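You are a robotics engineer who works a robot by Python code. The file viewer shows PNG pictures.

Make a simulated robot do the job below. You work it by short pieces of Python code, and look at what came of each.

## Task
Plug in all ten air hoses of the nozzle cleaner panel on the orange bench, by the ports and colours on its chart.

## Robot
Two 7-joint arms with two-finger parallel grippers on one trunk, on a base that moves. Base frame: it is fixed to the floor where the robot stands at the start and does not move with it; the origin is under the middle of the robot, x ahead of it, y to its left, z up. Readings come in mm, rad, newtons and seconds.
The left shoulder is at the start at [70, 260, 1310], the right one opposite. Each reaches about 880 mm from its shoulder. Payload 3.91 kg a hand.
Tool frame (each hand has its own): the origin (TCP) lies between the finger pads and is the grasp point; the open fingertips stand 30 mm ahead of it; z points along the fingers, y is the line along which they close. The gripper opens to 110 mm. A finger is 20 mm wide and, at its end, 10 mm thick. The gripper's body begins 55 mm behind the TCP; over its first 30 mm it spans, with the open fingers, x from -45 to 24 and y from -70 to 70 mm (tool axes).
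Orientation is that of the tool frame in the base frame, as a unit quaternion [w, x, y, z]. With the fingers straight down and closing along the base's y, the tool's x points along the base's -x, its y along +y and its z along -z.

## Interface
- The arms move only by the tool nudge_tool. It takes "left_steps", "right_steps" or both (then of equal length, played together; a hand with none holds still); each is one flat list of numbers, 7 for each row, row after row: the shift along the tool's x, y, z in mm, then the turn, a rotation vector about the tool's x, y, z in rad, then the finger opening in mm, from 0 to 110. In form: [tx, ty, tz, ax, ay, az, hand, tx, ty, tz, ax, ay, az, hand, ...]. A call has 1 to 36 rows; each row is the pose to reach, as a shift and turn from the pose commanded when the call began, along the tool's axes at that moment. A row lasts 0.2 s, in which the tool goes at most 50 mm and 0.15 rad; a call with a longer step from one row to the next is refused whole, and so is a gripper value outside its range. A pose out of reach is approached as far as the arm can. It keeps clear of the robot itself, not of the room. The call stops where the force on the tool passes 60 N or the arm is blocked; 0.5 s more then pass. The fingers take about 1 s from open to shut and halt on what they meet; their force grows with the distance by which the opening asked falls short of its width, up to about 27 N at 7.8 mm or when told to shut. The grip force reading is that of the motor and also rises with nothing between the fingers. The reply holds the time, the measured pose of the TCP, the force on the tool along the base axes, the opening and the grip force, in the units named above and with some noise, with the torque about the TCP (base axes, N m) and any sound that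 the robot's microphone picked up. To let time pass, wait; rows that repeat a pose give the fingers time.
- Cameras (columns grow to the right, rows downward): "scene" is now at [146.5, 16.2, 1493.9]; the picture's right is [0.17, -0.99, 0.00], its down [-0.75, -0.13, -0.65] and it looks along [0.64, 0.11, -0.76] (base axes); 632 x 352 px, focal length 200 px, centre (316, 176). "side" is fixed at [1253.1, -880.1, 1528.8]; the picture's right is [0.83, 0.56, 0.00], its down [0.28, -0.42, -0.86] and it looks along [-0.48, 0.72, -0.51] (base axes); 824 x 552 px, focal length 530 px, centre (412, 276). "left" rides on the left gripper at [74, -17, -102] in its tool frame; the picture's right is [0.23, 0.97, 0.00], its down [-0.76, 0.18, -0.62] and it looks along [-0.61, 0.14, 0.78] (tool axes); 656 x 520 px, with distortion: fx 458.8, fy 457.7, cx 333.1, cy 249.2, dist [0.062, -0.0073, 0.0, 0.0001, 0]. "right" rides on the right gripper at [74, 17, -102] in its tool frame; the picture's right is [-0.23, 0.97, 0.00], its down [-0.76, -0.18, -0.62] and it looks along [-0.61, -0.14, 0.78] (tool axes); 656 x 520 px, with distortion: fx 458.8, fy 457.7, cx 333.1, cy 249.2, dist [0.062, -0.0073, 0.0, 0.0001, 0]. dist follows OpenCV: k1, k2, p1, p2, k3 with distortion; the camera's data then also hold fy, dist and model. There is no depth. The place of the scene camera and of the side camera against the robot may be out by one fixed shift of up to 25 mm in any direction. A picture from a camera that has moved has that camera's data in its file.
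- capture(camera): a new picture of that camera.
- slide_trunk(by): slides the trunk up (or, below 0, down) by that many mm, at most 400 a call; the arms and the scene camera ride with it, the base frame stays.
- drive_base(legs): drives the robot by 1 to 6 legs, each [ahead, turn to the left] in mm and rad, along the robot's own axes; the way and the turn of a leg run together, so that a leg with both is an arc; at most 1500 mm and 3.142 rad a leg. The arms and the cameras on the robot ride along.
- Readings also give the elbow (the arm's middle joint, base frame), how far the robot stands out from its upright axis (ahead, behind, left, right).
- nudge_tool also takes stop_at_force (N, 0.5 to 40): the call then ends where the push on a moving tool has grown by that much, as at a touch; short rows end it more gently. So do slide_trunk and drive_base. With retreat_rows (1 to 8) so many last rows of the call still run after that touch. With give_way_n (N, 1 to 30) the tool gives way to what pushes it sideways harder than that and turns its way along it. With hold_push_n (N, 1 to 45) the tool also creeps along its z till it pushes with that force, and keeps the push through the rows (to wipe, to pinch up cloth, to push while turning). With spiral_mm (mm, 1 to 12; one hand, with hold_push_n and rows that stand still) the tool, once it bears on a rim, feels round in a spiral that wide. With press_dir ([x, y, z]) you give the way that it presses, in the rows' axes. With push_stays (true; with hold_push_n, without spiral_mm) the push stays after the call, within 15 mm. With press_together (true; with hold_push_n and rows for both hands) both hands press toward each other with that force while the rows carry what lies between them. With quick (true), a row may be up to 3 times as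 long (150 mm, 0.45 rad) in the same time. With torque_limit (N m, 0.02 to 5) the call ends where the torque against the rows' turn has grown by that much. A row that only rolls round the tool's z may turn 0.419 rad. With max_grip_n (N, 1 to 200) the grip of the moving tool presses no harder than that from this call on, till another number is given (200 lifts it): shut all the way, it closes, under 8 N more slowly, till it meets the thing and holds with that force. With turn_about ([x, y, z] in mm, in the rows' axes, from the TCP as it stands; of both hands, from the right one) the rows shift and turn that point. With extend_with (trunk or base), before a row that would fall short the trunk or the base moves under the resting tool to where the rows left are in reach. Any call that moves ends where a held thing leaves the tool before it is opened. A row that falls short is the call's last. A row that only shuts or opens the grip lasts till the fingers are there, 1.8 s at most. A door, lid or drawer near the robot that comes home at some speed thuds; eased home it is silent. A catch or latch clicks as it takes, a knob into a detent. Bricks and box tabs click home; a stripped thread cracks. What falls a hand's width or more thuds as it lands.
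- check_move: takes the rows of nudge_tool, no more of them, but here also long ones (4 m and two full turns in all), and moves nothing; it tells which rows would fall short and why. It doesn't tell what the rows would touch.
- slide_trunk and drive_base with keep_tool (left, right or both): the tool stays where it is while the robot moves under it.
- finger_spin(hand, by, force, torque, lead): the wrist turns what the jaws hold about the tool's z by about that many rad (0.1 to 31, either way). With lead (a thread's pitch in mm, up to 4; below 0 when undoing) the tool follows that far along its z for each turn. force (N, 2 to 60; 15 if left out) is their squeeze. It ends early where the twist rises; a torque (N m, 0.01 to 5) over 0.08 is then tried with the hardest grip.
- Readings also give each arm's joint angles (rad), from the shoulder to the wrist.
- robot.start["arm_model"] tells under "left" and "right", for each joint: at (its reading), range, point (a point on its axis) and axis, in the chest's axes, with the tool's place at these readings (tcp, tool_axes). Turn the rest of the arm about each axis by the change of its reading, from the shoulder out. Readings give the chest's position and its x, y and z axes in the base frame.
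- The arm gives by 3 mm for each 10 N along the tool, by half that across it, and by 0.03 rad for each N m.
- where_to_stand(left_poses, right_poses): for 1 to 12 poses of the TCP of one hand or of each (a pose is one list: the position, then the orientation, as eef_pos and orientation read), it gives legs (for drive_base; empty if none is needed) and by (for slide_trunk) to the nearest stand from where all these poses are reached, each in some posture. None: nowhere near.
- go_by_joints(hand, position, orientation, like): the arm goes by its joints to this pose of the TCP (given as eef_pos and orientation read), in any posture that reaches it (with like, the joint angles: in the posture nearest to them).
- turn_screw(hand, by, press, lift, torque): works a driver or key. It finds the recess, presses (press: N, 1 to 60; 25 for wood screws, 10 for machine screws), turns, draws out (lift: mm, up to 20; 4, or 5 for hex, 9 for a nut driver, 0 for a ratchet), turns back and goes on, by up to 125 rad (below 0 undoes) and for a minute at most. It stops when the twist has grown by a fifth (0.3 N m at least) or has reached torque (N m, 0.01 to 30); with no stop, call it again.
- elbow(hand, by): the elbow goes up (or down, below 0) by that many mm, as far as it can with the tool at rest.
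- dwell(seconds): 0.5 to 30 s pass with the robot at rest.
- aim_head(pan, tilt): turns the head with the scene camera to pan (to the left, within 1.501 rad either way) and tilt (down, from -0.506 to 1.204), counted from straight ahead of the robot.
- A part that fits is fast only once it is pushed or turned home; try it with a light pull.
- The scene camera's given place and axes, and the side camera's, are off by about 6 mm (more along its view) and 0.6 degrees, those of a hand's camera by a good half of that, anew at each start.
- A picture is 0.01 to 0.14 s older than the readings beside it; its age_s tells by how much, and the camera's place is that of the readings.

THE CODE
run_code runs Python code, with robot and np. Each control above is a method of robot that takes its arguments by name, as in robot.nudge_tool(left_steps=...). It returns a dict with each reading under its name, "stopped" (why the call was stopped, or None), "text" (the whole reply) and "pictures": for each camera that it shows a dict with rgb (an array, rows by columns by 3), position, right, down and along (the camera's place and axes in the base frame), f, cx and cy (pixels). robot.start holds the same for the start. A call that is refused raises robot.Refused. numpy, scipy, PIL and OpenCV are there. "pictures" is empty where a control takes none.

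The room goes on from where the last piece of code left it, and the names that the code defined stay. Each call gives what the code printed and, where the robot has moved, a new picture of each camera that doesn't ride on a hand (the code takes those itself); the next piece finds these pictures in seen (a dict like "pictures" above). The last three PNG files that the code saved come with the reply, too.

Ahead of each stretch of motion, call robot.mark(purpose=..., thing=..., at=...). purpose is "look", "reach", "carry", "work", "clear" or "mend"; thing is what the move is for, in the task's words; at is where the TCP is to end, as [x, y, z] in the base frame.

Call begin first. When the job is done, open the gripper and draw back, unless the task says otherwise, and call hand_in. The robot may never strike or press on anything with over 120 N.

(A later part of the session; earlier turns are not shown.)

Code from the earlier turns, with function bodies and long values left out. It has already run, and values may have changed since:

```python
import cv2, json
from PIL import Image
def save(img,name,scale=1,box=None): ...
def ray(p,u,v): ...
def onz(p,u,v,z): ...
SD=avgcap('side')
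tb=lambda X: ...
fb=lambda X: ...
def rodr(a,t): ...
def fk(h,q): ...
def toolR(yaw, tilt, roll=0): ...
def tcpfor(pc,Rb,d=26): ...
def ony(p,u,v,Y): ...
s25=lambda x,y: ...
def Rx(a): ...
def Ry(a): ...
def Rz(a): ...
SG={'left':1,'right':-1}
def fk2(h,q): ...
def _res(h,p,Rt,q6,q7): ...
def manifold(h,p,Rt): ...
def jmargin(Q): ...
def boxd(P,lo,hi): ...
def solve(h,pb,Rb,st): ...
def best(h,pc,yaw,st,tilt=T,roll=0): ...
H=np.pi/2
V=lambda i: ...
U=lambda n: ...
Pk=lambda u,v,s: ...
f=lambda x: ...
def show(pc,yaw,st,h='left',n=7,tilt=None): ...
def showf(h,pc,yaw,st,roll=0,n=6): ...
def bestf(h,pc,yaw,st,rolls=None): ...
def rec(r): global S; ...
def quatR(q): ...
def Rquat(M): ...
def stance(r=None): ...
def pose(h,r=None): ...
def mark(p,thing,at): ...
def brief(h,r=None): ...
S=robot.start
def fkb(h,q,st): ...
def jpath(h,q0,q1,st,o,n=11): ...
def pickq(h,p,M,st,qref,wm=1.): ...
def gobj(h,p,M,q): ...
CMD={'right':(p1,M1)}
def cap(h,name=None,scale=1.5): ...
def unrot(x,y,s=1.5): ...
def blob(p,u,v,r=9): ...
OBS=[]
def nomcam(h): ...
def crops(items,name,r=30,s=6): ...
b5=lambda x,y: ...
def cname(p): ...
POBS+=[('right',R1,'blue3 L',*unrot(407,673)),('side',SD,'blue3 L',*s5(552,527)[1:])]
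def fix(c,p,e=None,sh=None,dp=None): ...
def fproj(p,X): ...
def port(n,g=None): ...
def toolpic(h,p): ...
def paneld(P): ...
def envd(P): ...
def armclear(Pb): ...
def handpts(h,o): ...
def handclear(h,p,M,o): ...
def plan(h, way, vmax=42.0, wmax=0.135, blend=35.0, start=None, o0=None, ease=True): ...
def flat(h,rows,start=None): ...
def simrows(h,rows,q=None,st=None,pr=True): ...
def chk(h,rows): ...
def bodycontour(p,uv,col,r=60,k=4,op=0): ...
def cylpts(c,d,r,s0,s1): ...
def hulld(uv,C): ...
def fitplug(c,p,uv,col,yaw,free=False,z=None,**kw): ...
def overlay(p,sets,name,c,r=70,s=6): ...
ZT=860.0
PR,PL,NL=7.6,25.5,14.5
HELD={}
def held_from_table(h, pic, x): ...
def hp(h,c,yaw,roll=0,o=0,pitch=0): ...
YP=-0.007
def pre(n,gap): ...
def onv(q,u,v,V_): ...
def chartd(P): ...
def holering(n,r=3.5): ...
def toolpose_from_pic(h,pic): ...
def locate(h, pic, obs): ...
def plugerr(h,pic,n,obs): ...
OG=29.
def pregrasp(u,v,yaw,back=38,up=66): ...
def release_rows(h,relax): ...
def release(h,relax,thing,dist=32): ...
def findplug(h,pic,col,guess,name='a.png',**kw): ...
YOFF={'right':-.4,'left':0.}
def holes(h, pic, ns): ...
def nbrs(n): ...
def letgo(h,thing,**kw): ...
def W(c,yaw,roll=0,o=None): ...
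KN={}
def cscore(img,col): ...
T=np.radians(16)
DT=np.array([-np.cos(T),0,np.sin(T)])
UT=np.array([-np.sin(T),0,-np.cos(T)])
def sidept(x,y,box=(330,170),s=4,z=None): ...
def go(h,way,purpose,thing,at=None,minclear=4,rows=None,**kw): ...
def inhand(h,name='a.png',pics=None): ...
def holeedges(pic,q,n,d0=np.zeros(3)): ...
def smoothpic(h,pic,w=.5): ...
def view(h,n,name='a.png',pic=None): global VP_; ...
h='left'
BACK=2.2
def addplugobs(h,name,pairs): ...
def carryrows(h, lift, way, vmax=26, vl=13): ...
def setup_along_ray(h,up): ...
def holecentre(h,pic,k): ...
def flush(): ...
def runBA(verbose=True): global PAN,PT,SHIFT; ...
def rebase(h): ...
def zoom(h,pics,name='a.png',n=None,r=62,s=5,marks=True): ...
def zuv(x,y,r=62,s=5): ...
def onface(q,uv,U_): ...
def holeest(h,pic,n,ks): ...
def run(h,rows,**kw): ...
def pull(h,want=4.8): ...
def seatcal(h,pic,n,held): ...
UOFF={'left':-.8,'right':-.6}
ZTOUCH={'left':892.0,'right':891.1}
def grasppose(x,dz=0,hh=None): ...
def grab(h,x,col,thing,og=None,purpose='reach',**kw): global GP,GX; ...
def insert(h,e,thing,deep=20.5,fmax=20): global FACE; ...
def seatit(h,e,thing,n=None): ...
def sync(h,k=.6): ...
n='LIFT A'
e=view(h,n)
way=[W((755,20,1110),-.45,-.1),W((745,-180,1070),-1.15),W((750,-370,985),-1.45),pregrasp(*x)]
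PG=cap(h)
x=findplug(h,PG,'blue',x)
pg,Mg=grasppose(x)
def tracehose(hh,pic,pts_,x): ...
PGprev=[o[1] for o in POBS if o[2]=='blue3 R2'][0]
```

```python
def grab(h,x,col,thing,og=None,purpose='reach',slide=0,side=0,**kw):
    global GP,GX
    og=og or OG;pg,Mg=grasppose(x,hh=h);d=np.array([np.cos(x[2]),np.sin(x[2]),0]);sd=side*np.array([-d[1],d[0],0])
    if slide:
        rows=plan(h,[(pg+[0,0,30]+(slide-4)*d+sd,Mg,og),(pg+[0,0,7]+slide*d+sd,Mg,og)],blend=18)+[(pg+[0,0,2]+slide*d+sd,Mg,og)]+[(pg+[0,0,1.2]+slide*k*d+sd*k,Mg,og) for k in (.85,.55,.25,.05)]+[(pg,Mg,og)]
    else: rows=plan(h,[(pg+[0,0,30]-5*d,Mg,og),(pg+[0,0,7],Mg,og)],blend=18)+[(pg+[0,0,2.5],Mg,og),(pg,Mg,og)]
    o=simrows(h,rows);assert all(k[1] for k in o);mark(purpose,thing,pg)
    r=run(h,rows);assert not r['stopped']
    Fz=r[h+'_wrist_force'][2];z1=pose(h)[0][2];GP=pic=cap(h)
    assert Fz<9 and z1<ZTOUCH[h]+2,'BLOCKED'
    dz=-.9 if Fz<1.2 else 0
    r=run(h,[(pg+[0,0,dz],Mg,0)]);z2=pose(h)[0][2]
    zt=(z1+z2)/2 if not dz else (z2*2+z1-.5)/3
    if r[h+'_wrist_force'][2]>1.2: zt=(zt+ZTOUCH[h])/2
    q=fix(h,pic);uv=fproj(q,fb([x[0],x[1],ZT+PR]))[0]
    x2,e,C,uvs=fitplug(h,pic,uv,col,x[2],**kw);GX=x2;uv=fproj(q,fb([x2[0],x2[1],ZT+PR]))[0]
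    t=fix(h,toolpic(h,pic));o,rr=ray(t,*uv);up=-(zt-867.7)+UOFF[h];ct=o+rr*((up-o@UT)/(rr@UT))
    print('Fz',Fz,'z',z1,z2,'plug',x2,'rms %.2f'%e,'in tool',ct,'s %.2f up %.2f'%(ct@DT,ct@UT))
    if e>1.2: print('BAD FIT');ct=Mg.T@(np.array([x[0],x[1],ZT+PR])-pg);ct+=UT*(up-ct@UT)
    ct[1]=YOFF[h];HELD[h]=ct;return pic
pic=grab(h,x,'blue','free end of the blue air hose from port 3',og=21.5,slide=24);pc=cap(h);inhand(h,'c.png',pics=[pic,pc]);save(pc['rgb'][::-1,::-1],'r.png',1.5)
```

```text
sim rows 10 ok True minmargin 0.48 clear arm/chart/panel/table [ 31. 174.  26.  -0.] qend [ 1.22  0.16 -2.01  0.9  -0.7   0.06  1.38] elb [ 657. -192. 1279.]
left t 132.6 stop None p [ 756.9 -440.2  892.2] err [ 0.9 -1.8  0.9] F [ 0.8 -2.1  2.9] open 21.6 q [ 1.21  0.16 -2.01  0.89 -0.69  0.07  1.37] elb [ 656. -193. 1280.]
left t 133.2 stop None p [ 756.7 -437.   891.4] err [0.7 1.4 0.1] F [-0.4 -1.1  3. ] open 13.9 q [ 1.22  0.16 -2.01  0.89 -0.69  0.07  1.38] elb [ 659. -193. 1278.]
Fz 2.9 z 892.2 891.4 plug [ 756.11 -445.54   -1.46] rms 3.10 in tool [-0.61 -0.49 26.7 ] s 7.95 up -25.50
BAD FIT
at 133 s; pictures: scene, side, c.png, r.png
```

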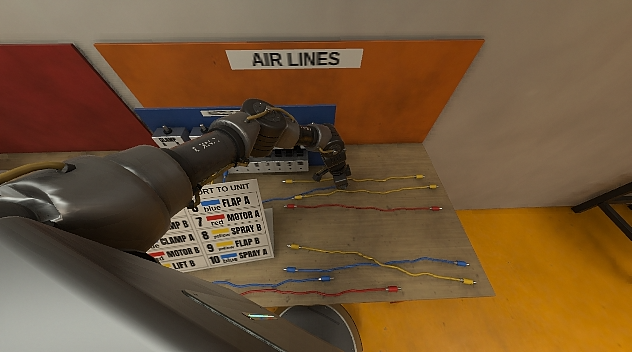

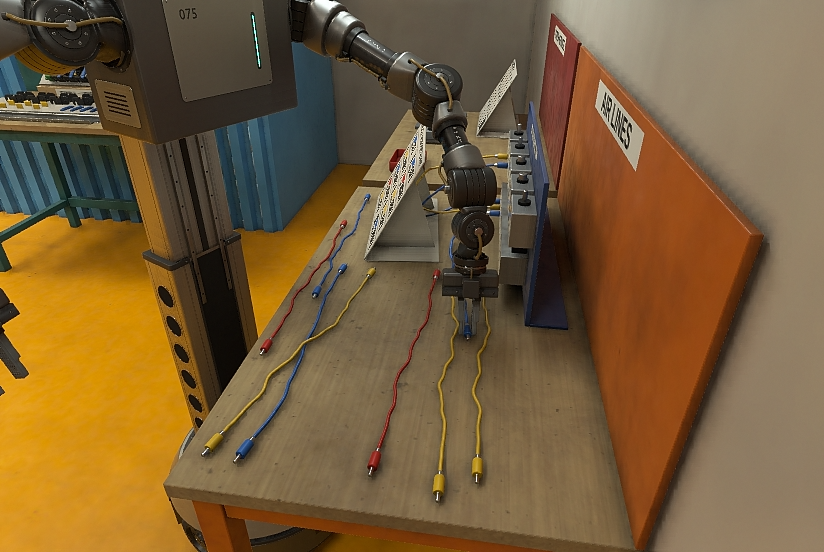

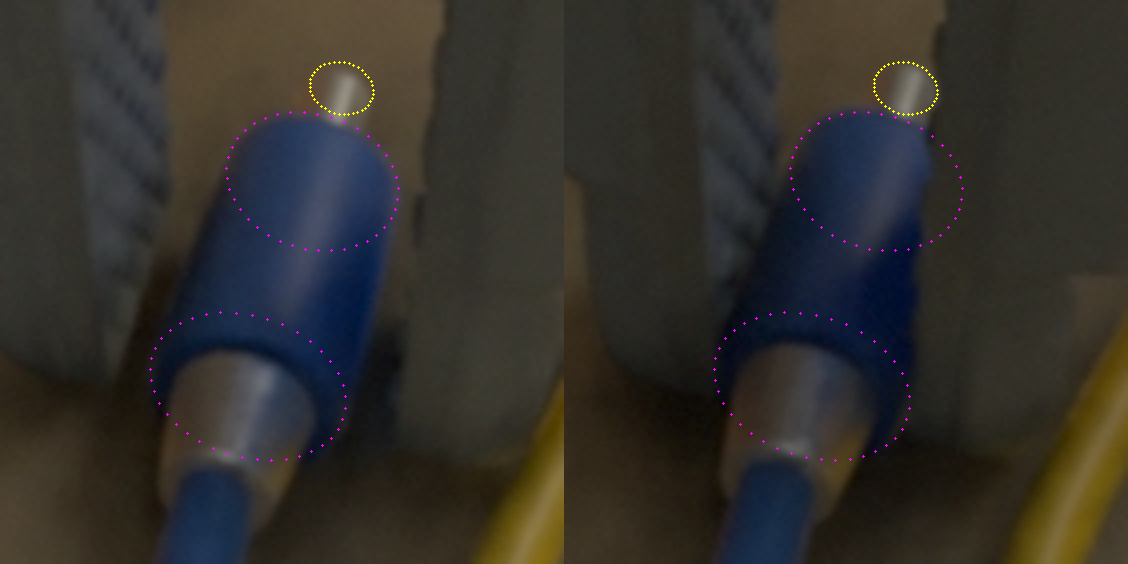

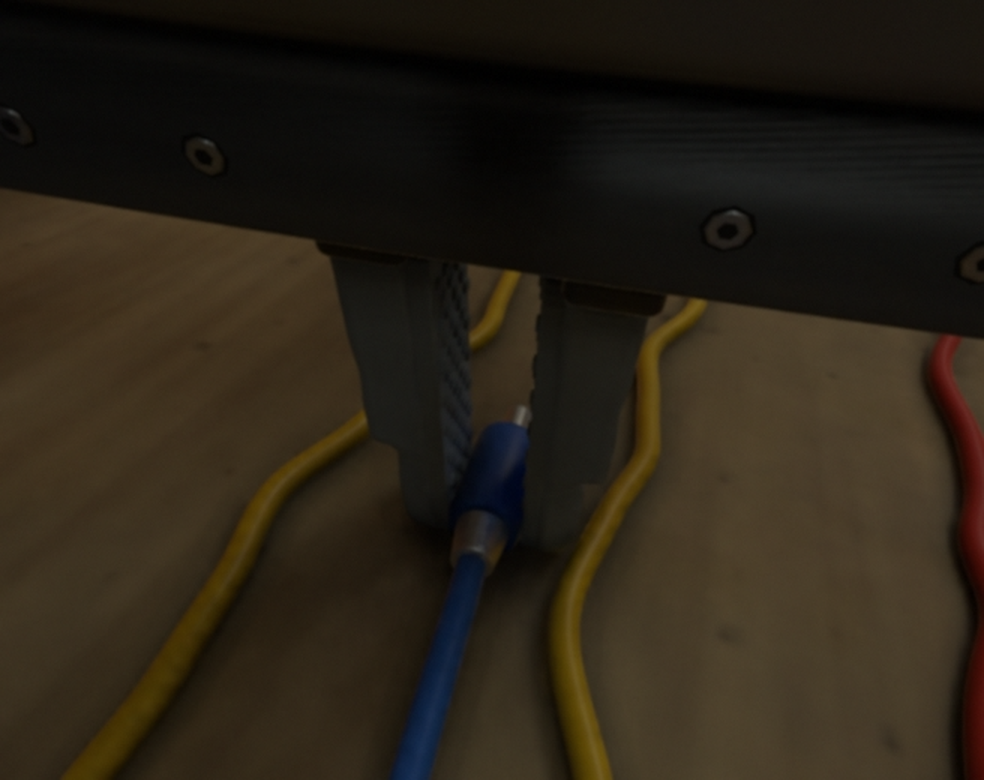

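```python
def upway(h,n,v0,roll=None,top=1165):
    vn=port(n)[1];ro=-.15*SG[h] if roll is None else roll
    return [hp(h,(770,vn-2*SG[h],1100),-.05*SG[h],ro),hp(h,pre(n,11)+[0,-2.5*SG[h],0],YP,ro)]
n='CLAMP A';vn=port(n)[1]
way=[hp(h,(752,-350,1060),-1.3),hp(h,(757,-140,1170),-.85,-.08),hp(h,(760,150,1160),-.3,-.15)]+upway(h,n,0)
rows=carryrows(h,hp(h,(x[0]-2,x[1]+5,915),x[2]+.02),way,vmax=29)
go(h,None,'carry','blue air hose from port 3 to CLAMP A',rows=rows)
sync(h);e=view(h,n)
save(cap('side')['rgb'],'b.png',4,(350,100,560,350))
```

```text
sim rows 34 ok True minmargin 0.07 clear arm/chart/panel/table [31. 69. 21. 10.] qend [ 1.76  1.66 -2.12  1.49 -0.9   0.07  1.89] elb [ 489.  271. 1406.]
left t 140.5 stop None p [ 781.4  206.3 1067.8] err [-0.  -0.2 -2.5] F [ 0.7 -0.6 -0.9] open 13.9 q [ 1.58  1.65 -1.96  1.5  -0.88  0.08  1.9 ] elb [ 491.  272. 1408.]
reading-cmd [ 1.5   0.21 -0.98]
edges {'CLAMP A': 25}
shift [-0.23 -0.43 -0.35  0.01] tip->hole [9.91 2.11 1.87] axis [1.0, -0.011, 0.004]
at 141 s; pictures: scene, side, a.png, b.png
```

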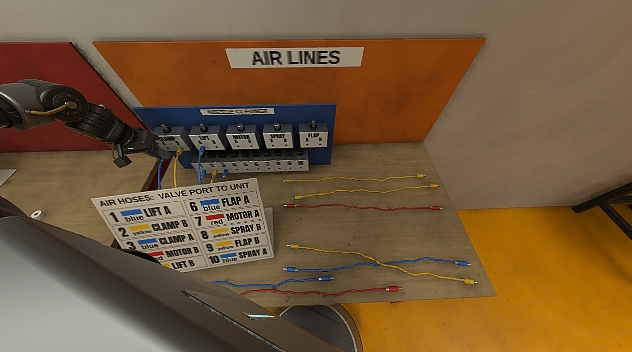

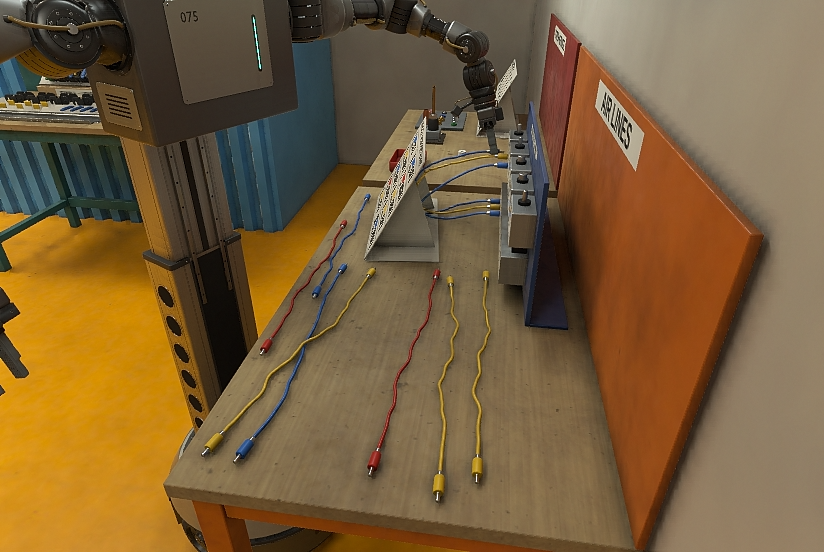

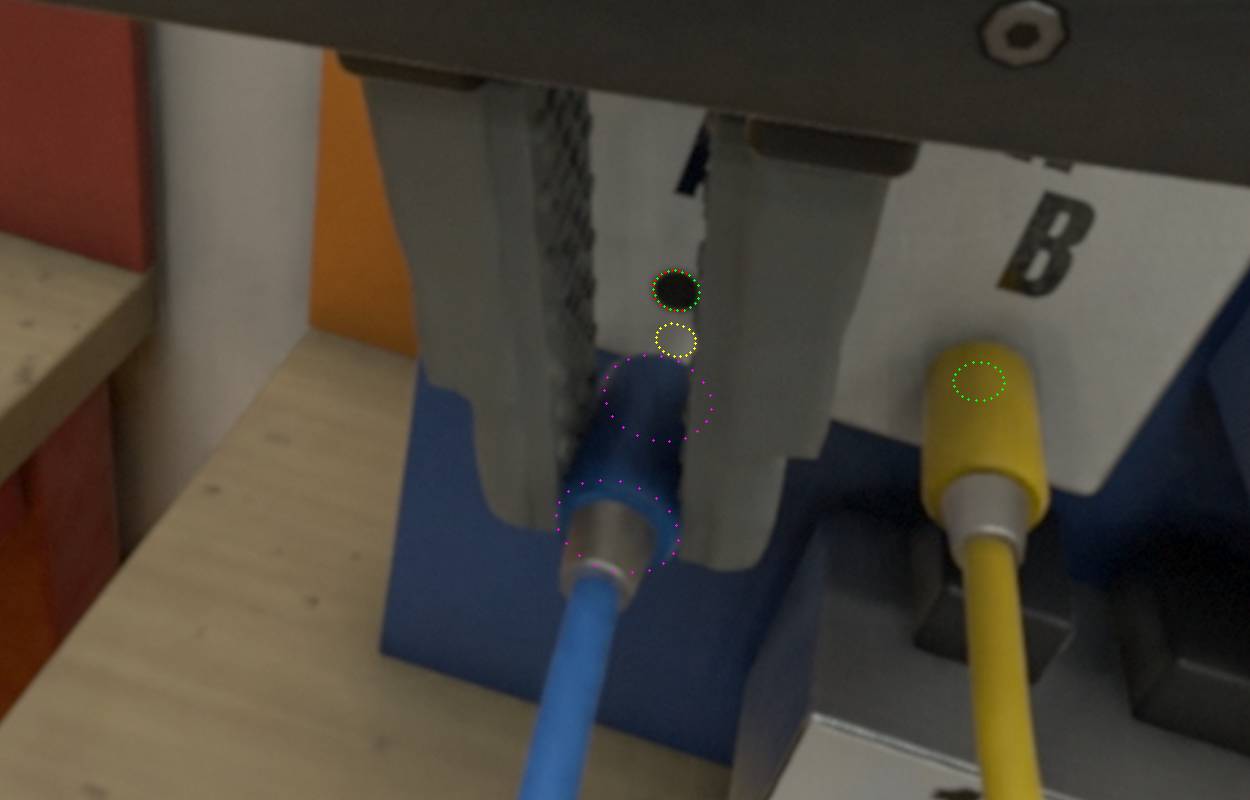

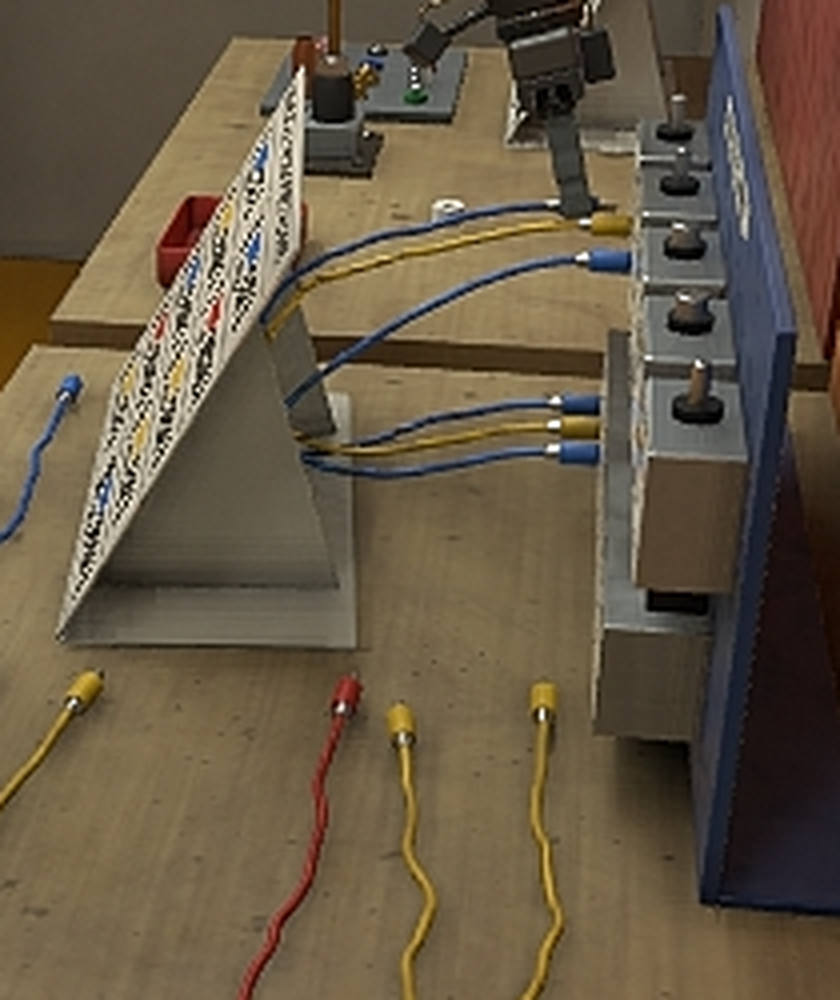

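```python
ok=seatit(h,e,'plug blue air hose into CLAMP A',n)
```

```text
left t 142.5 stop None p [ 797.8  209.  1071.6] err [-0.5  0.5  1.3] F [-5.3 -1.1 -0.3] open 13.9 q [ 1.57  1.61 -1.95  1.42 -0.89  0.12  1.89] elb [ 506.  266. 1408.]
depth [6.49 0.5  1.32]
left t 143.8 stop None p [ 805.4  208.1 1071.7] err [-6.5 -0.3  1.4] F [-13.3  -2.4   1.7] open 13.9 q [ 1.57  1.57 -1.95  1.37 -0.9   0.14  1.88] elb [ 517.  259. 1408.]
{'heard': 'snap'}
depth [14.02 -0.41  1.42] heard snap
left t 144.6 stop None p [ 805.   207.9 1071.2] err [ 3.7 -0.5  0.9] F [5.5 0.9 0.3] open 13.9 q [ 1.56  1.6  -1.94  1.41 -0.88  0.12  1.89] elb [ 508.  265. 1407.]
pull 5.5 N, moved -0.4 mm
HOLDS
CLAMP A [] shift [0. 0. 0.] hole-held: s 12.00 up -0.68 y 1.04
CLAMP A [] shift [0. 0. 0.] hole-held: s 12.00 up -0.68 y 1.04
at 145 s; pictures: scene, side
```

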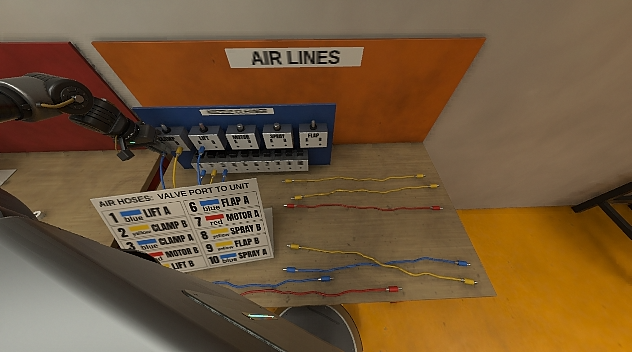

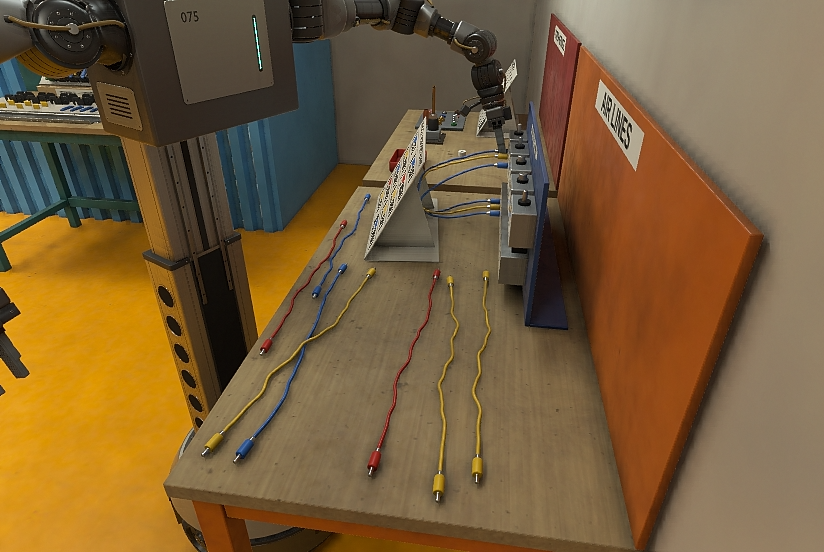

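```python
letgo(h,'blue air hose in CLAMP A');sync(h)
go(h,[W((735,195,1150),-.1,-.15),W((680,170,1205),-.2,-.15)],'clear','blue air hose in CLAMP A')
qs=fix('side',SD)
for nm,uv in {'green leg':(168,285),'green leg2':(76,227),'blue corner':(283,230),'blue2':(240,232)}.items(): print(nm,tb(onz(qs,*uv,0)).round())
flush();runBA()
V=lambda i:((port(i)[0]-14,port(i)[1],921),0)
tk=[Pk(762,-215,1),V(9),Pk(712,-255,1),V(8),Pk(665,-232,1),V(7),Pk(512,-245,1),V(5),Pk(436,-233,1),V(6),Pk(374,18,1),V(4)]
for back in (0,40,90):
    for hd in (.45,.6,.75,.9):
        s_=(150-back*.9,-275+back*.435,hd,1425);print(back,hd,''.join(f(bestf('right',*a,s_)[0]) for a in tk))
```

```text
left t 146.5 stop None p [ 796.3  214.5 1100.6] err [ 0.9  1.4 -0.1] F [ 0.6 -0.7  0.5] open 26.5 q [ 1.61  1.64 -1.85  1.44 -1.02  0.1   1.85] elb [ 493.  268. 1411.]
sim rows 6 ok True minmargin 0.02 clear arm/chart/panel/table [129.  95.  22. 220.] qend [ 1.49  1.93 -1.28  1.99 -1.45  0.16  1.94] elb [ 391.  304. 1436.]
left t 148.5 stop None p [ 674.2  175.7 1230.4] err [0.5 0.7 0.7] F [-0.8  0.6  0.5] open 28.2 q [ 1.37  1.95 -1.23  1.99 -1.37  0.18  1.95] elb [ 390.  304. 1455.]
green leg [-898.  905.    0.]
green leg2 [-1894.  1497.     0.]
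blue corner [-520. 1656.    0.]
blue2 [-787. 1586.    0.]
rms [np.float64(1.02), np.float64(0.34), np.float64(0.78)]
{'left': array([ 2.05, -2.31, -0.7 ,  1.21, -2.98,  0.61]), 'right': array([0.48, 0.97, 9.3 , 2.67, 0.51, 2.74]), 'scene': array([-0.67,  2.23,  8.3 ,  0.36, -4.97,  8.16]), 'side': array([ 2.13, -1.13, -2.9 ,  3.36, -3.02, -0.14])} [11.83  3.1  -9.57]
PAN [  -6.46  816.73  126.45   43.83  920.93  827.02  204.35  125.69   47.89 1045.11  867.72]
sd  [1.89 0.54 0.49 0.1  0.65 0.51 0.45 0.25 0.17 0.48 0.39] [0.41 0.42 0.52 2.01 1.98 1.43 0.36 0.34 0.45 1.55 1.68 1.61]
0 0.45 135373534323
0 0.6 135373433333
0 0.75 135363332333
0 0.9 134352232342
40 0.45 136363534323
40 0.6 136373433333
40 0.75 135373333343
40 0.9 135363332343
90 0.45 13636363433.
90 0.6 136373534343
90 0.75 136373433353
90 0.9 136373432343
at 148 s; pictures: scene, side
```

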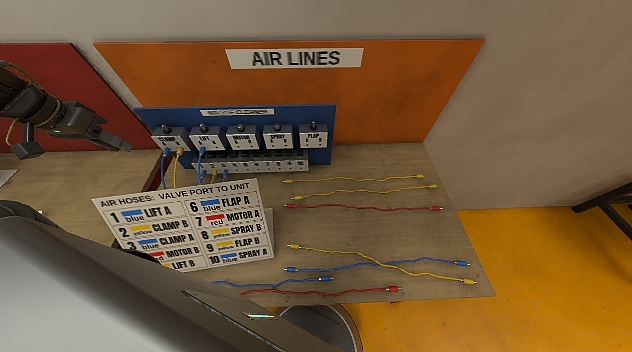

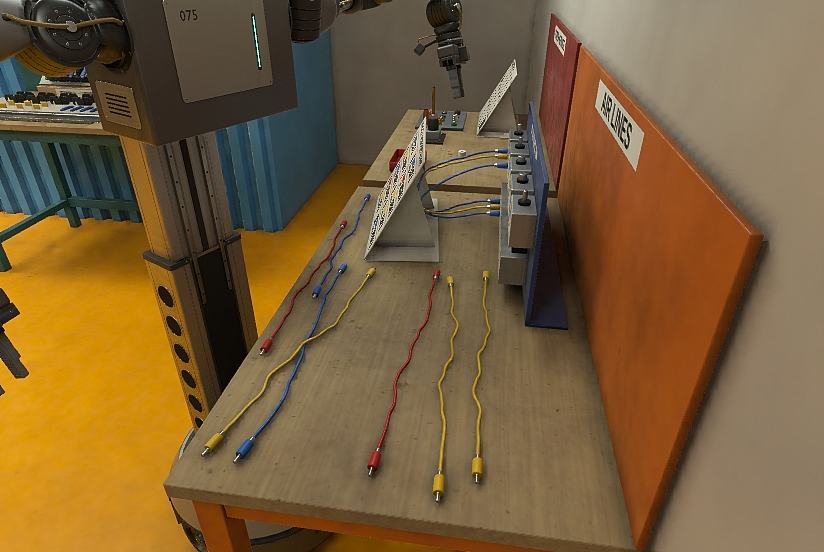

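```python
h='right'
mark('reach','yellow air hose for valve port 9',(762,-224,891))
rec(robot.drive_base(legs=[[0,1.1]]));print(S['stopped'],stance())
rec(robot.aim_head(pan=-0.55,tilt=0.95))
for k in CMD:CMD[k]=pose(k)
brief('right')
print(PT['yel4 L'])
pp=pregrasp(752,-215,H);way=[(pp[0],pp[1],40)]
rows=plan(h,way);o=simrows(h,rows,pr=2);chk(h,rows)
pg,Mg=grasppose((762,-215,H));simrows(h,[(pg,Mg,71)],q=o[-1][0])
```

```text
None (np.float64(151.16419053137193), np.float64(-274.09134882552405), np.float64(0.6625841378257978), np.float64(1421.8))
right t 153.3 stop None p [ 643.6 -565.9 1023.9] F [-0.4  0.3 -1. ] open 28.7 grip 0.0 q [ 0.28  1.83 -1.44  2.2  -0.15 -0.28  1.34] elb [ 584. -741. 1489.] st [ 150.98 -274.01    0.66 1421.8 ]
[ 788.6  -215.41  867.75]
[ 650. -549. 1020.] [ 0.29  1.79 -1.39  2.2  -0.21 -0.3   1.35] True [267. 359. 219. 128.]
[ 662. -514. 1012.] [ 0.32  1.71 -1.28  2.19 -0.37 -0.33  1.37] True [234. 327. 185. 121.]
[ 674. -480. 1005.] [ 0.36  1.61 -1.18  2.16 -0.53 -0.35  1.38] True [202. 297. 153. 113.]
[ 687. -445.  997.] [ 0.42  1.5  -1.11  2.12 -0.69 -0.36  1.38] True [168. 267. 123. 105.]
[ 699. -410.  989.] [ 0.48  1.39 -1.07  2.06 -0.82 -0.36  1.36] True [135. 238.  88.  98.]
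[ 711. -376.  982.] [ 0.55  1.28 -1.05  1.99 -0.93 -0.36  1.33] True [105. 212.  62.  90.]
[ 724. -341.  974.] [ 0.62  1.18 -1.04  1.91 -1.01 -0.36  1.28] True [ 78. 188.  48.  82.]
[ 736. -307.  966.] [ 0.68  1.07 -1.05  1.81 -1.07 -0.36  1.21] True [ 59. 161.  36.  75.]
[ 748. -272.  959.] [ 0.74  0.97 -1.07  1.69 -1.11 -0.35  1.13] True [ 41. 134.  24.  67.]
[ 752. -262.  956.] [ 0.76  0.94 -1.07  1.65 -1.12 -0.34  1.1 ] True [ 36. 127.  20.  65.]
sim rows 10 ok True minmargin 0.31 clear arm/chart/panel/table [ 36. 127.  20.  65.] qend [ 0.76  0.94 -1.07  1.65 -1.12 -0.34  1.1 ] elb [ 685. -556. 1255.]
every row is in reach
sim rows 1 ok True minmargin 0.47 clear arm/chart/panel/table [ 1. 75.  0. -1.] qend [ 0.74  0.78 -1.12  1.37 -1.   -0.35  0.93] elb [ 678. -505. 1217.]
at 153 s; pictures: scene, side
```

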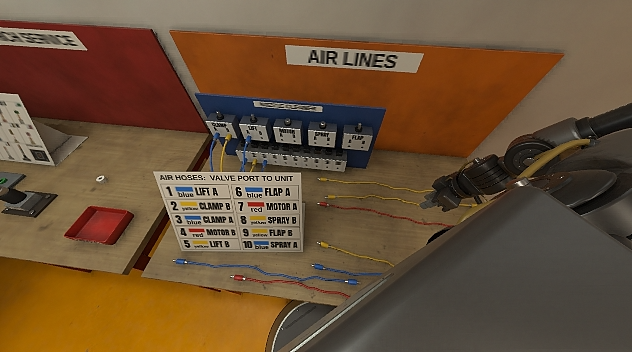

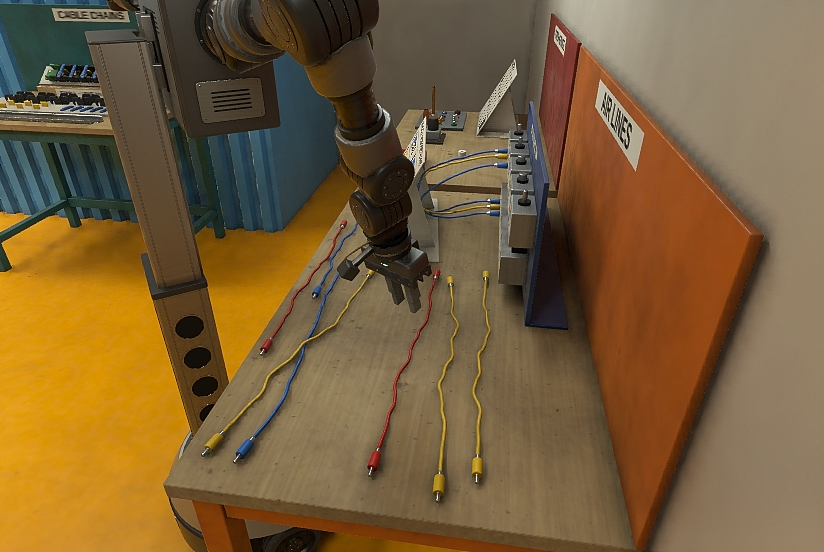

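```python
def rolled(u,v,yaw,roll,dz=0,back=0,o=None):
    M=toolR(yaw,T,roll);d=np.array([np.cos(yaw),np.sin(yaw),0]);dg=(ZTOUCH[h]-.7-ZT-PR)/np.cos(T)
    return (np.array([u,v,ZT+PR+dz])-(BACK+back)*d-dg*M[:,2],M,OG if o is None else o)
print(toolR(H,T,.07)[:,2])
way=[rolled(750,-215,H,-.07,66,38,66)]
go(h,way,'reach','yellow air hose for valve port 9',at=(755,-224,891));sync(h)
PG=cap(h);YT=.38;x=findplug(h,PG,'yellow',(788.6,-215.4,H))
save(cap('side')['rgb'],'b.png',4,(400,100,580,350))
```

```text
[-0.07  0.28 -0.96]
sim rows 10 ok True minmargin 0.31 clear arm/chart/panel/table [ 49. 119.  19.  62.] qend [ 0.74  0.96 -1.08  1.72 -1.08 -0.43  1.12] elb [ 682. -562. 1254.]
right t 156.0 stop None p [ 751.2 -260.2  956. ] err [ 2.8  1.6 -0.3] F [0.1 0.  0.1] open 69.1 q [ 0.75  0.95 -1.1   1.71 -1.07 -0.43  1.11] elb [ 687. -559. 1254.]
plug [ 789.41 -214.7     1.57] rms 0.43
at 156 s; pictures: scene, side, a.png, b.png
```

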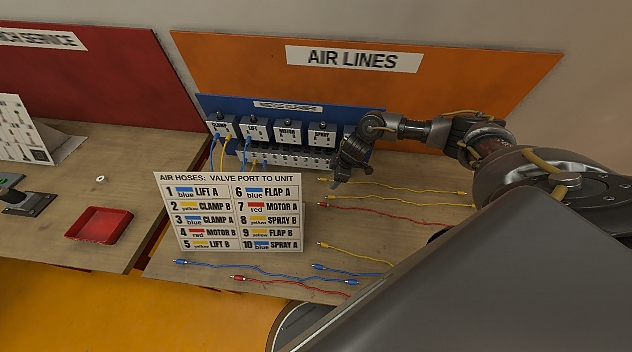

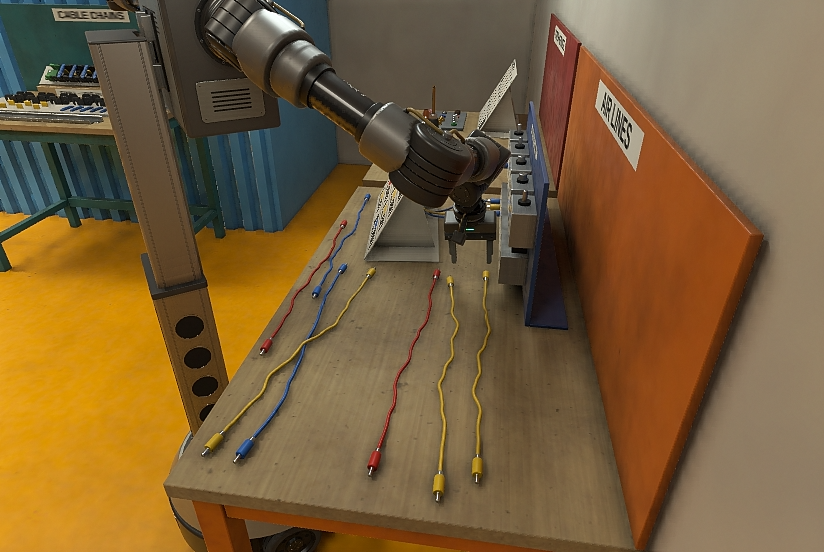

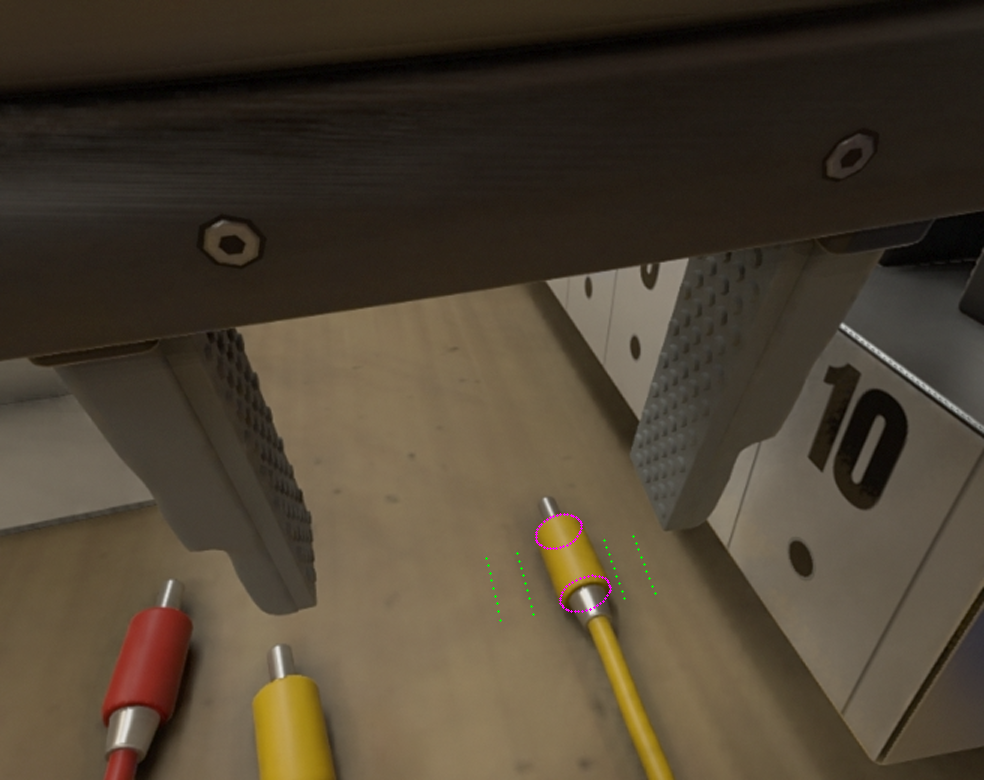

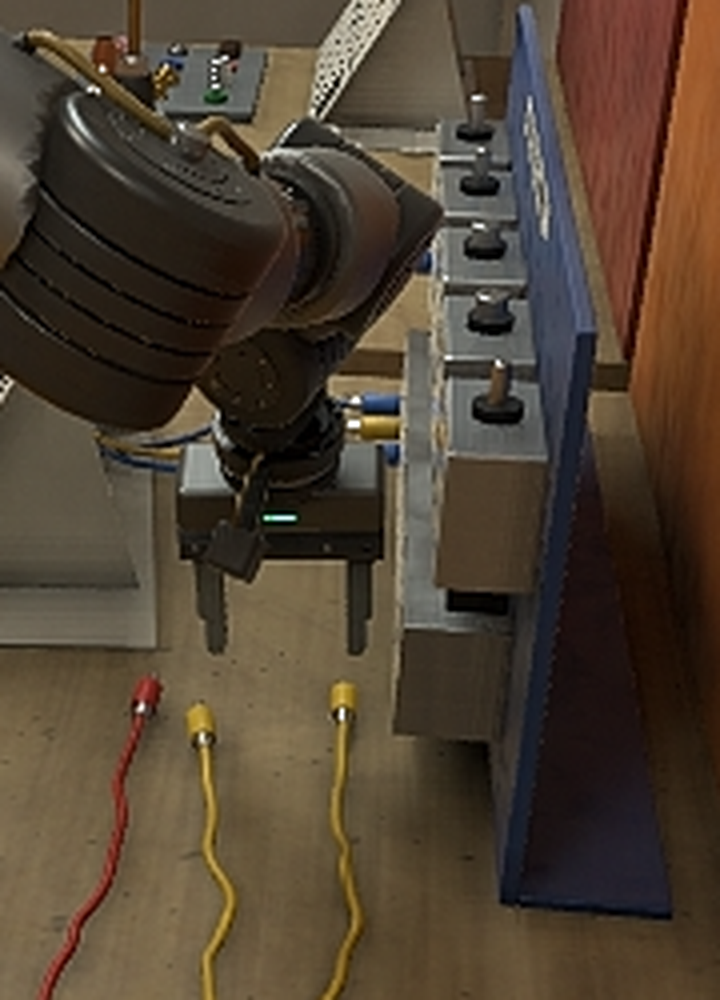

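```python
KN['yel3 L']=fitplug(h,PG,unrot(292,730),'yellow',1.65)[0];KN['red2 L']=fitplug(h,PG,unrot(148,668),'red',1.5)[0];print(KN['yel3 L'],KN['red2 L'])
for k,(a,b) in {10:(801,558),8:(635,347),7:(588,287)}.items(): OBS.append((h,PG,k,*blob(PG,*unrot(a,b),r=18 if k==10 else 10)))
def housings(h,q,st):
    Z=Rz(np.float64(st[2]));o=np.array([st[0],st[1],st[3]]);_,_,P,A=fk(h,q);P=P@Z.T+o;A=A@Z.T
    return [cylpts(P[4],A[4],42,-48,48),cylpts(P[5],A[5],40,-40,40),cylpts(P[3],A[3],55,-58,58)]
sp=cap('side');qs=fix('side',sp);im=np.ascontiguousarray(cv2.resize(sp['rgb'][100:350,380:580],None,fx=4,fy=4,interpolation=cv2.INTER_CUBIC))
for Hh in housings(h,np.array(S[h+'_joint angles']),stance()):
    for u,v in fproj(qs,fb(Hh)): cv2.circle(im,(int((u-380+.5)*4),int((v-100+.5)*4)),1,(0,255,0),-1)
Image.fromarray(im).save('a.png')
p_,M_,_=rolled(764,-215,H,-.08,3.5)
Q,P,C=solve(h,p_,M_,stance());ok=(Q[:,2]<0)&(Q[:,4]<.3)&(Q[:,6]>0)
for i in np.nonzero(ok)[0][np.argsort(P[ok,1,2])][::4]:
    print(Q[i],P[i,1].round(),[round(float(paneld(Hh).min()),1) for Hh in housings(h,Q[i],stance())])
simrows(h,[(p_,M_,72)])
```

```text
[ 707.13 -254.86    1.73] [ 671.32 -226.29    1.52]
[ 0.34  0.4  -0.01  1.34 -1.39 -0.99  0.42] [ 570. -463. 1103.] [-2.2, 23.1, 212.2]
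[ 0.37  0.51 -0.22  1.37 -1.31 -0.85  0.54] [ 593. -486. 1122.] [-8.4, 21.3, 201.0]
[ 0.41  0.59 -0.39  1.38 -1.25 -0.75  0.63] [ 611. -499. 1139.] [-9.4, 20.4, 194.6]
[ 0.48  0.67 -0.6   1.41 -1.16 -0.65  0.72] [ 631. -510. 1160.] [-4.2, 19.9, 185.4]
[ 0.59  0.75 -0.88  1.43 -1.05 -0.53  0.84] [ 657. -516. 1191.] [0.5, 20.0, 166.6]
[ 0.74  0.81 -1.18  1.46 -0.92 -0.42  0.96] [ 680. -514. 1223.] [4.1, 21.0, 153.4]
[ 0.92  0.83 -1.5   1.48 -0.79 -0.34  1.08] [ 700. -504. 1255.] [10.6, 22.6, 148.1]
[ 1.14  0.81 -1.9   1.51 -0.6  -0.25  1.24] [ 721. -481. 1294.] [17.9, 26.1, 154.7]
[ 1.31  0.74 -2.24  1.52 -0.43 -0.19  1.38] [ 733. -451. 1326.] [22.8, 30.3, 148.0]
sim rows 1 ok True minmargin 0.53 clear arm/chart/panel/table [13. 76.  2. -1.] qend [ 0.72  0.8  -1.14  1.46 -0.94 -0.44  0.94] elb [ 677. -515. 1218.]
at 156 s; pictures: a.png
```

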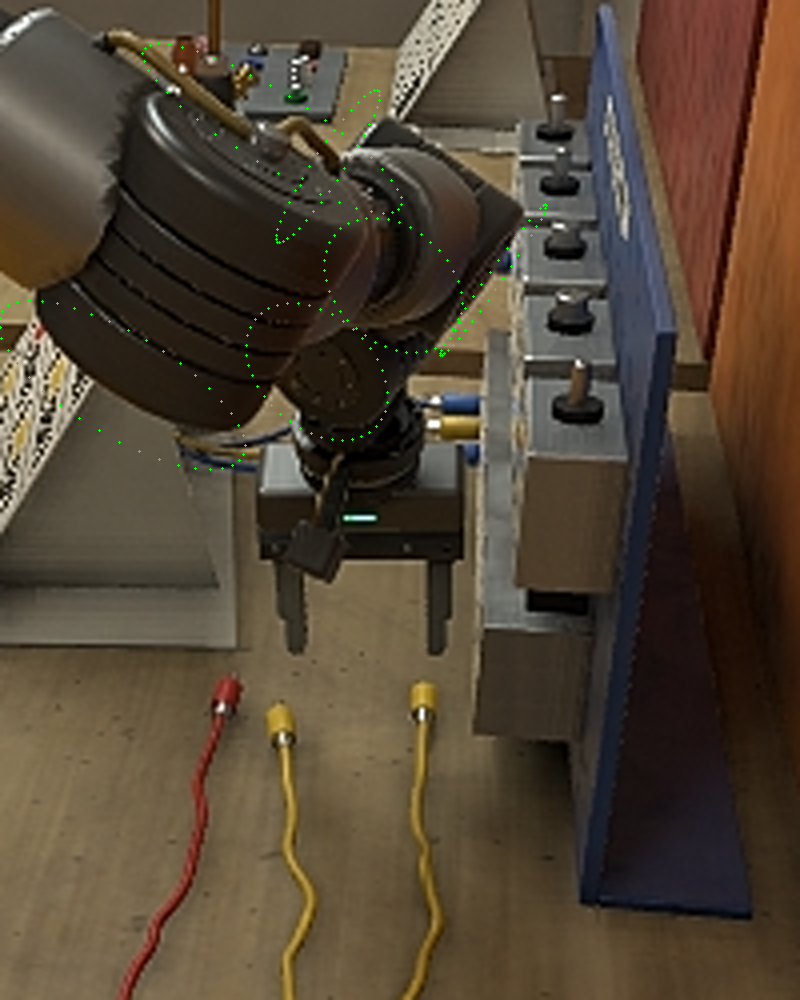

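```python
vp=x[1]
rows=plan(h,[rolled(761,vp,H,-.08,30,5,76),rolled(763,vp,H,-.08,4.6,0,76)],blend=18)
simrows(h,rows);mark('reach','yellow air hose for valve port 9',rolled(750,vp,H,0)[0])
r=run(h,rows,stop_at_force=7);assert not r['stopped']
rows=[rolled(761,vp,H,-.07,3.8,0,64),rolled(758,vp,H,-.05,3,0,52),rolled(755,vp,H,-.03,2.4,0,42),rolled(752,vp,H,-.01,2,0,33),rolled(750,vp,H,0,2,0,27)]
r=run(h,rows);sync(h)
PG=cap(h);x=findplug(h,PG,'yellow',(756,vp,H))
```

```text
sim rows 3 ok True minmargin 0.42 clear arm/chart/panel/table [14. 74.  1. -0.] qend [ 0.73  0.8  -1.14  1.46 -0.94 -0.44  0.95] elb [ 677. -515. 1219.]
right t 159.4 stop None p [ 761.  -223.5  894.5] err [-0.2 -0.1 -0.4] F [ 0.  -0.1 -0.2] open 75.5 q [ 0.72  0.8  -1.14  1.46 -0.95 -0.44  0.95] elb [ 674. -517. 1217.]
right t 160.8 stop None p [ 748.6 -222.5  893. ] err [-1.4  1.   0.6] F [-0.1  0.2  0.2] open 27.5 q [ 0.73  0.79 -1.13  1.43 -0.99 -0.37  0.97] elb [ 678. -510. 1217.]
plug [ 753.6  -219.74    1.79] rms 0.68
at 161 s; pictures: scene, side, a.png
```

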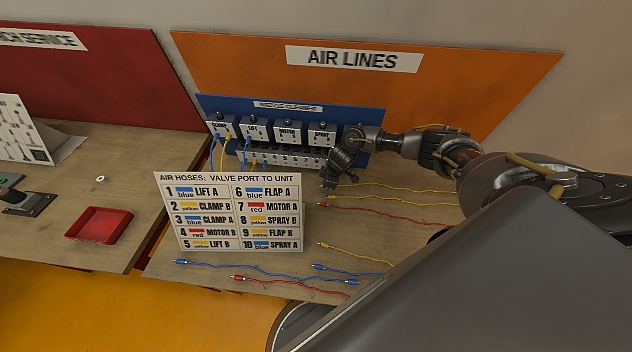

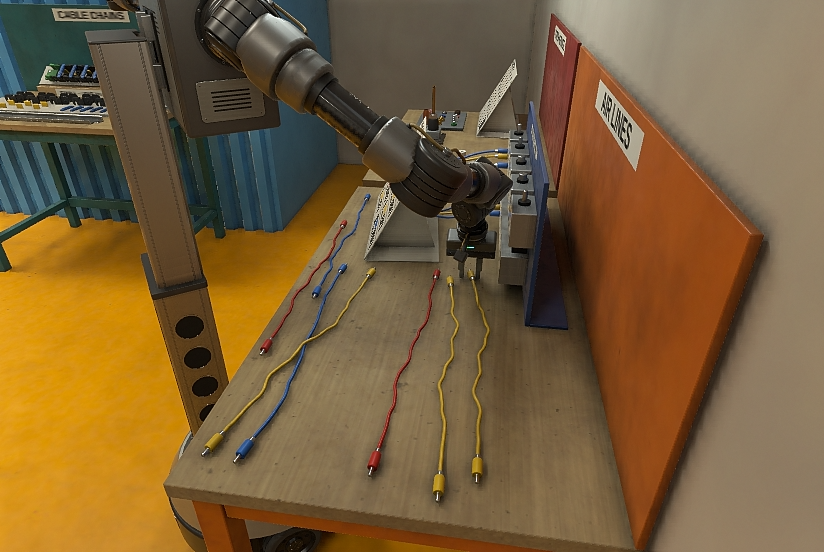

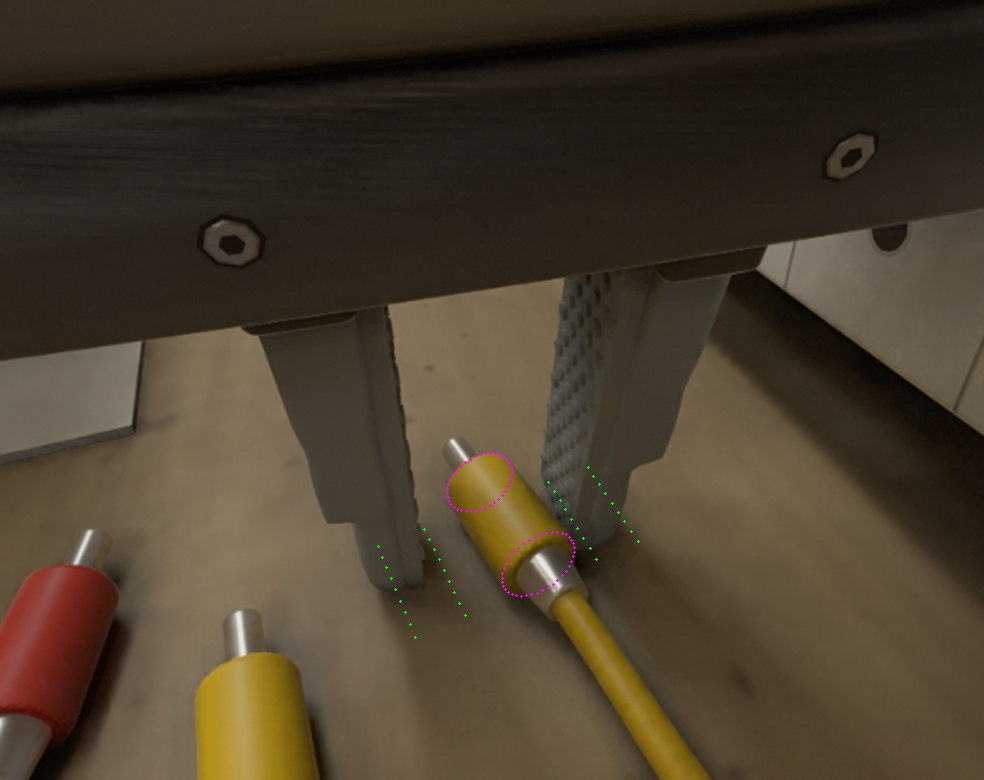

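```python
def grab(h,x,col,thing,og=None,purpose='reach',slide=0,side=0,near=False,**kw):
    global GP,GX
    og=og or OG;pg,Mg=grasppose(x,hh=h);d=np.array([np.cos(x[2]),np.sin(x[2]),0]);sd=side*np.array([-d[1],d[0],0])
    if near: rows=plan(h,[(pg+[0,0,1.5],Mg,og)],ease=False)+[(pg,Mg,og)]
    elif slide:
        rows=plan(h,[(pg+[0,0,30]+(slide-4)*d+sd,Mg,og),(pg+[0,0,7]+slide*d+sd,Mg,og)],blend=18)+[(pg+[0,0,2]+slide*d+sd,Mg,og)]+[(pg+[0,0,1.6]+slide*k*d+sd*k,Mg,og) for k in (.85,.55,.25,.05,0)]+[(pg,Mg,og)]
    else: rows=plan(h,[(pg+[0,0,30]-5*d,Mg,og),(pg+[0,0,7],Mg,og)],blend=18)+[(pg+[0,0,2.5],Mg,og),(pg,Mg,og)]
    o=simrows(h,rows);assert all(k[1] for k in o);mark(purpose,thing,pg)
    r=run(h,rows);assert not r['stopped']
    Fz=r[h+'_wrist_force'][2];z1=pose(h)[0][2];GP=pic=cap(h)
    assert Fz<9 and z1<ZTOUCH[h]+2,'BLOCKED'
    dz=-.9 if Fz<1.2 else 0
    r=run(h,[(pg+[0,0,dz],Mg,0)]);z2=pose(h)[0][2]
    zt=(z1+z2)/2 if not dz else (z2*2+z1-.5)/3
    if r[h+'_wrist_force'][2]>1.2: zt=(zt+ZTOUCH[h])/2
    q=fix(h,pic);uv=fproj(q,fb([x[0],x[1],ZT+PR]))[0]
    x2,e,C,uvs=fitplug(h,pic,uv,col,x[2],**kw);GX=x2;uv=fproj(q,fb([x2[0],x2[1],ZT+PR]))[0]
    t=fix(h,toolpic(h,pic));o,rr=ray(t,*uv);up=-(zt-867.7)+UOFF[h];ct=o+rr*((up-o@UT)/(rr@UT))
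    print('Fz',Fz,'z',z1,z2,'plug',x2,'rms %.2f'%e,'in tool',ct,'s %.2f up %.2f'%(ct@DT,ct@UT))
    if e>1.2: print('BAD FIT');ct=Mg.T@(np.array([x[0],x[1],ZT+PR])-pg);ct+=UT*(up-ct@UT)
    ct[1]=YOFF[h];HELD[h]=ct;return pic
x[2]=1.66
pic=grab(h,x,'yellow','yellow air hose for valve port 9',og=26,near=True);pc=cap(h);inhand(h,'c.png',pics=[pic,pc])
n=9
way=[hp(h,(748,-222,915),1.1,.08),hp(h,(762,-221,925),.45,.2),hp(h,pre(n,11)+[0,2.5,0],YP,.25)]
rows=carryrows(h,hp(h,(746,-220,890),1.5),way,vmax=18)
go(h,None,'carry','yellow air hose to valve port 9',rows=rows)
sync(h);e=view(h,n)
save(cap('side')['rgb'],'b.png',3,(330,100,580,500))
```

```text
sim rows 2 ok True minmargin 0.46 clear arm/chart/panel/table [ 3. 89.  4. -1.] qend [ 0.74  0.79 -1.15  1.39 -1.   -0.32  0.87] elb [ 680. -509. 1221.]
right t 161.6 stop None p [ 755.  -228.4  892.8] err [0.6 0.1 2.4] F [0.8 1.3 2.7] open 25.9 q [ 0.74  0.8  -1.14  1.39 -1.   -0.32  0.86] elb [ 680. -513. 1220.]
right t 162.3 stop None p [ 753.9 -230.1  891.5] err [-0.5 -1.7  1.1] F [-0.8  0.6  3.3] open 14.0 q [ 0.74  0.8  -1.14  1.4  -1.   -0.32  0.87] elb [ 682. -511. 1219.]
Fz 2.7 z 892.8 891.5 plug [ 753.96 -218.69    1.78] rms 0.36 in tool [-3.65  0.8  26.56] s 10.83 up -24.52
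sim rows 16 ok True minmargin 0.36 clear arm/chart/panel/table [ 9. 79. 10.  8.] qend [ 0.59  0.8  -0.84  1.68 -1.11 -0.79  2.61] elb [ 658. -532. 1200.]
right t 165.8 stop None p [ 766.8 -227.6  946.1] err [ 0.1 -0.6  1.3] F [ 0.3 -0.4 -0.3] open 14.0 q [ 0.6   0.81 -0.87  1.69 -1.1  -0.78  2.63] elb [ 660. -535. 1202.]
reading-cmd [ 1.4  -1.2  -1.36]
edges {7: 40, 8: 40, 9: 23}
shift [ 0.96 -1.12 -0.42  0.13] tip->hole [11.13 -2.63 -0.8 ] axis [1.0, -0.007, 0.002]
at 166 s; pictures: scene, side, c.png, a.png, b.png
```

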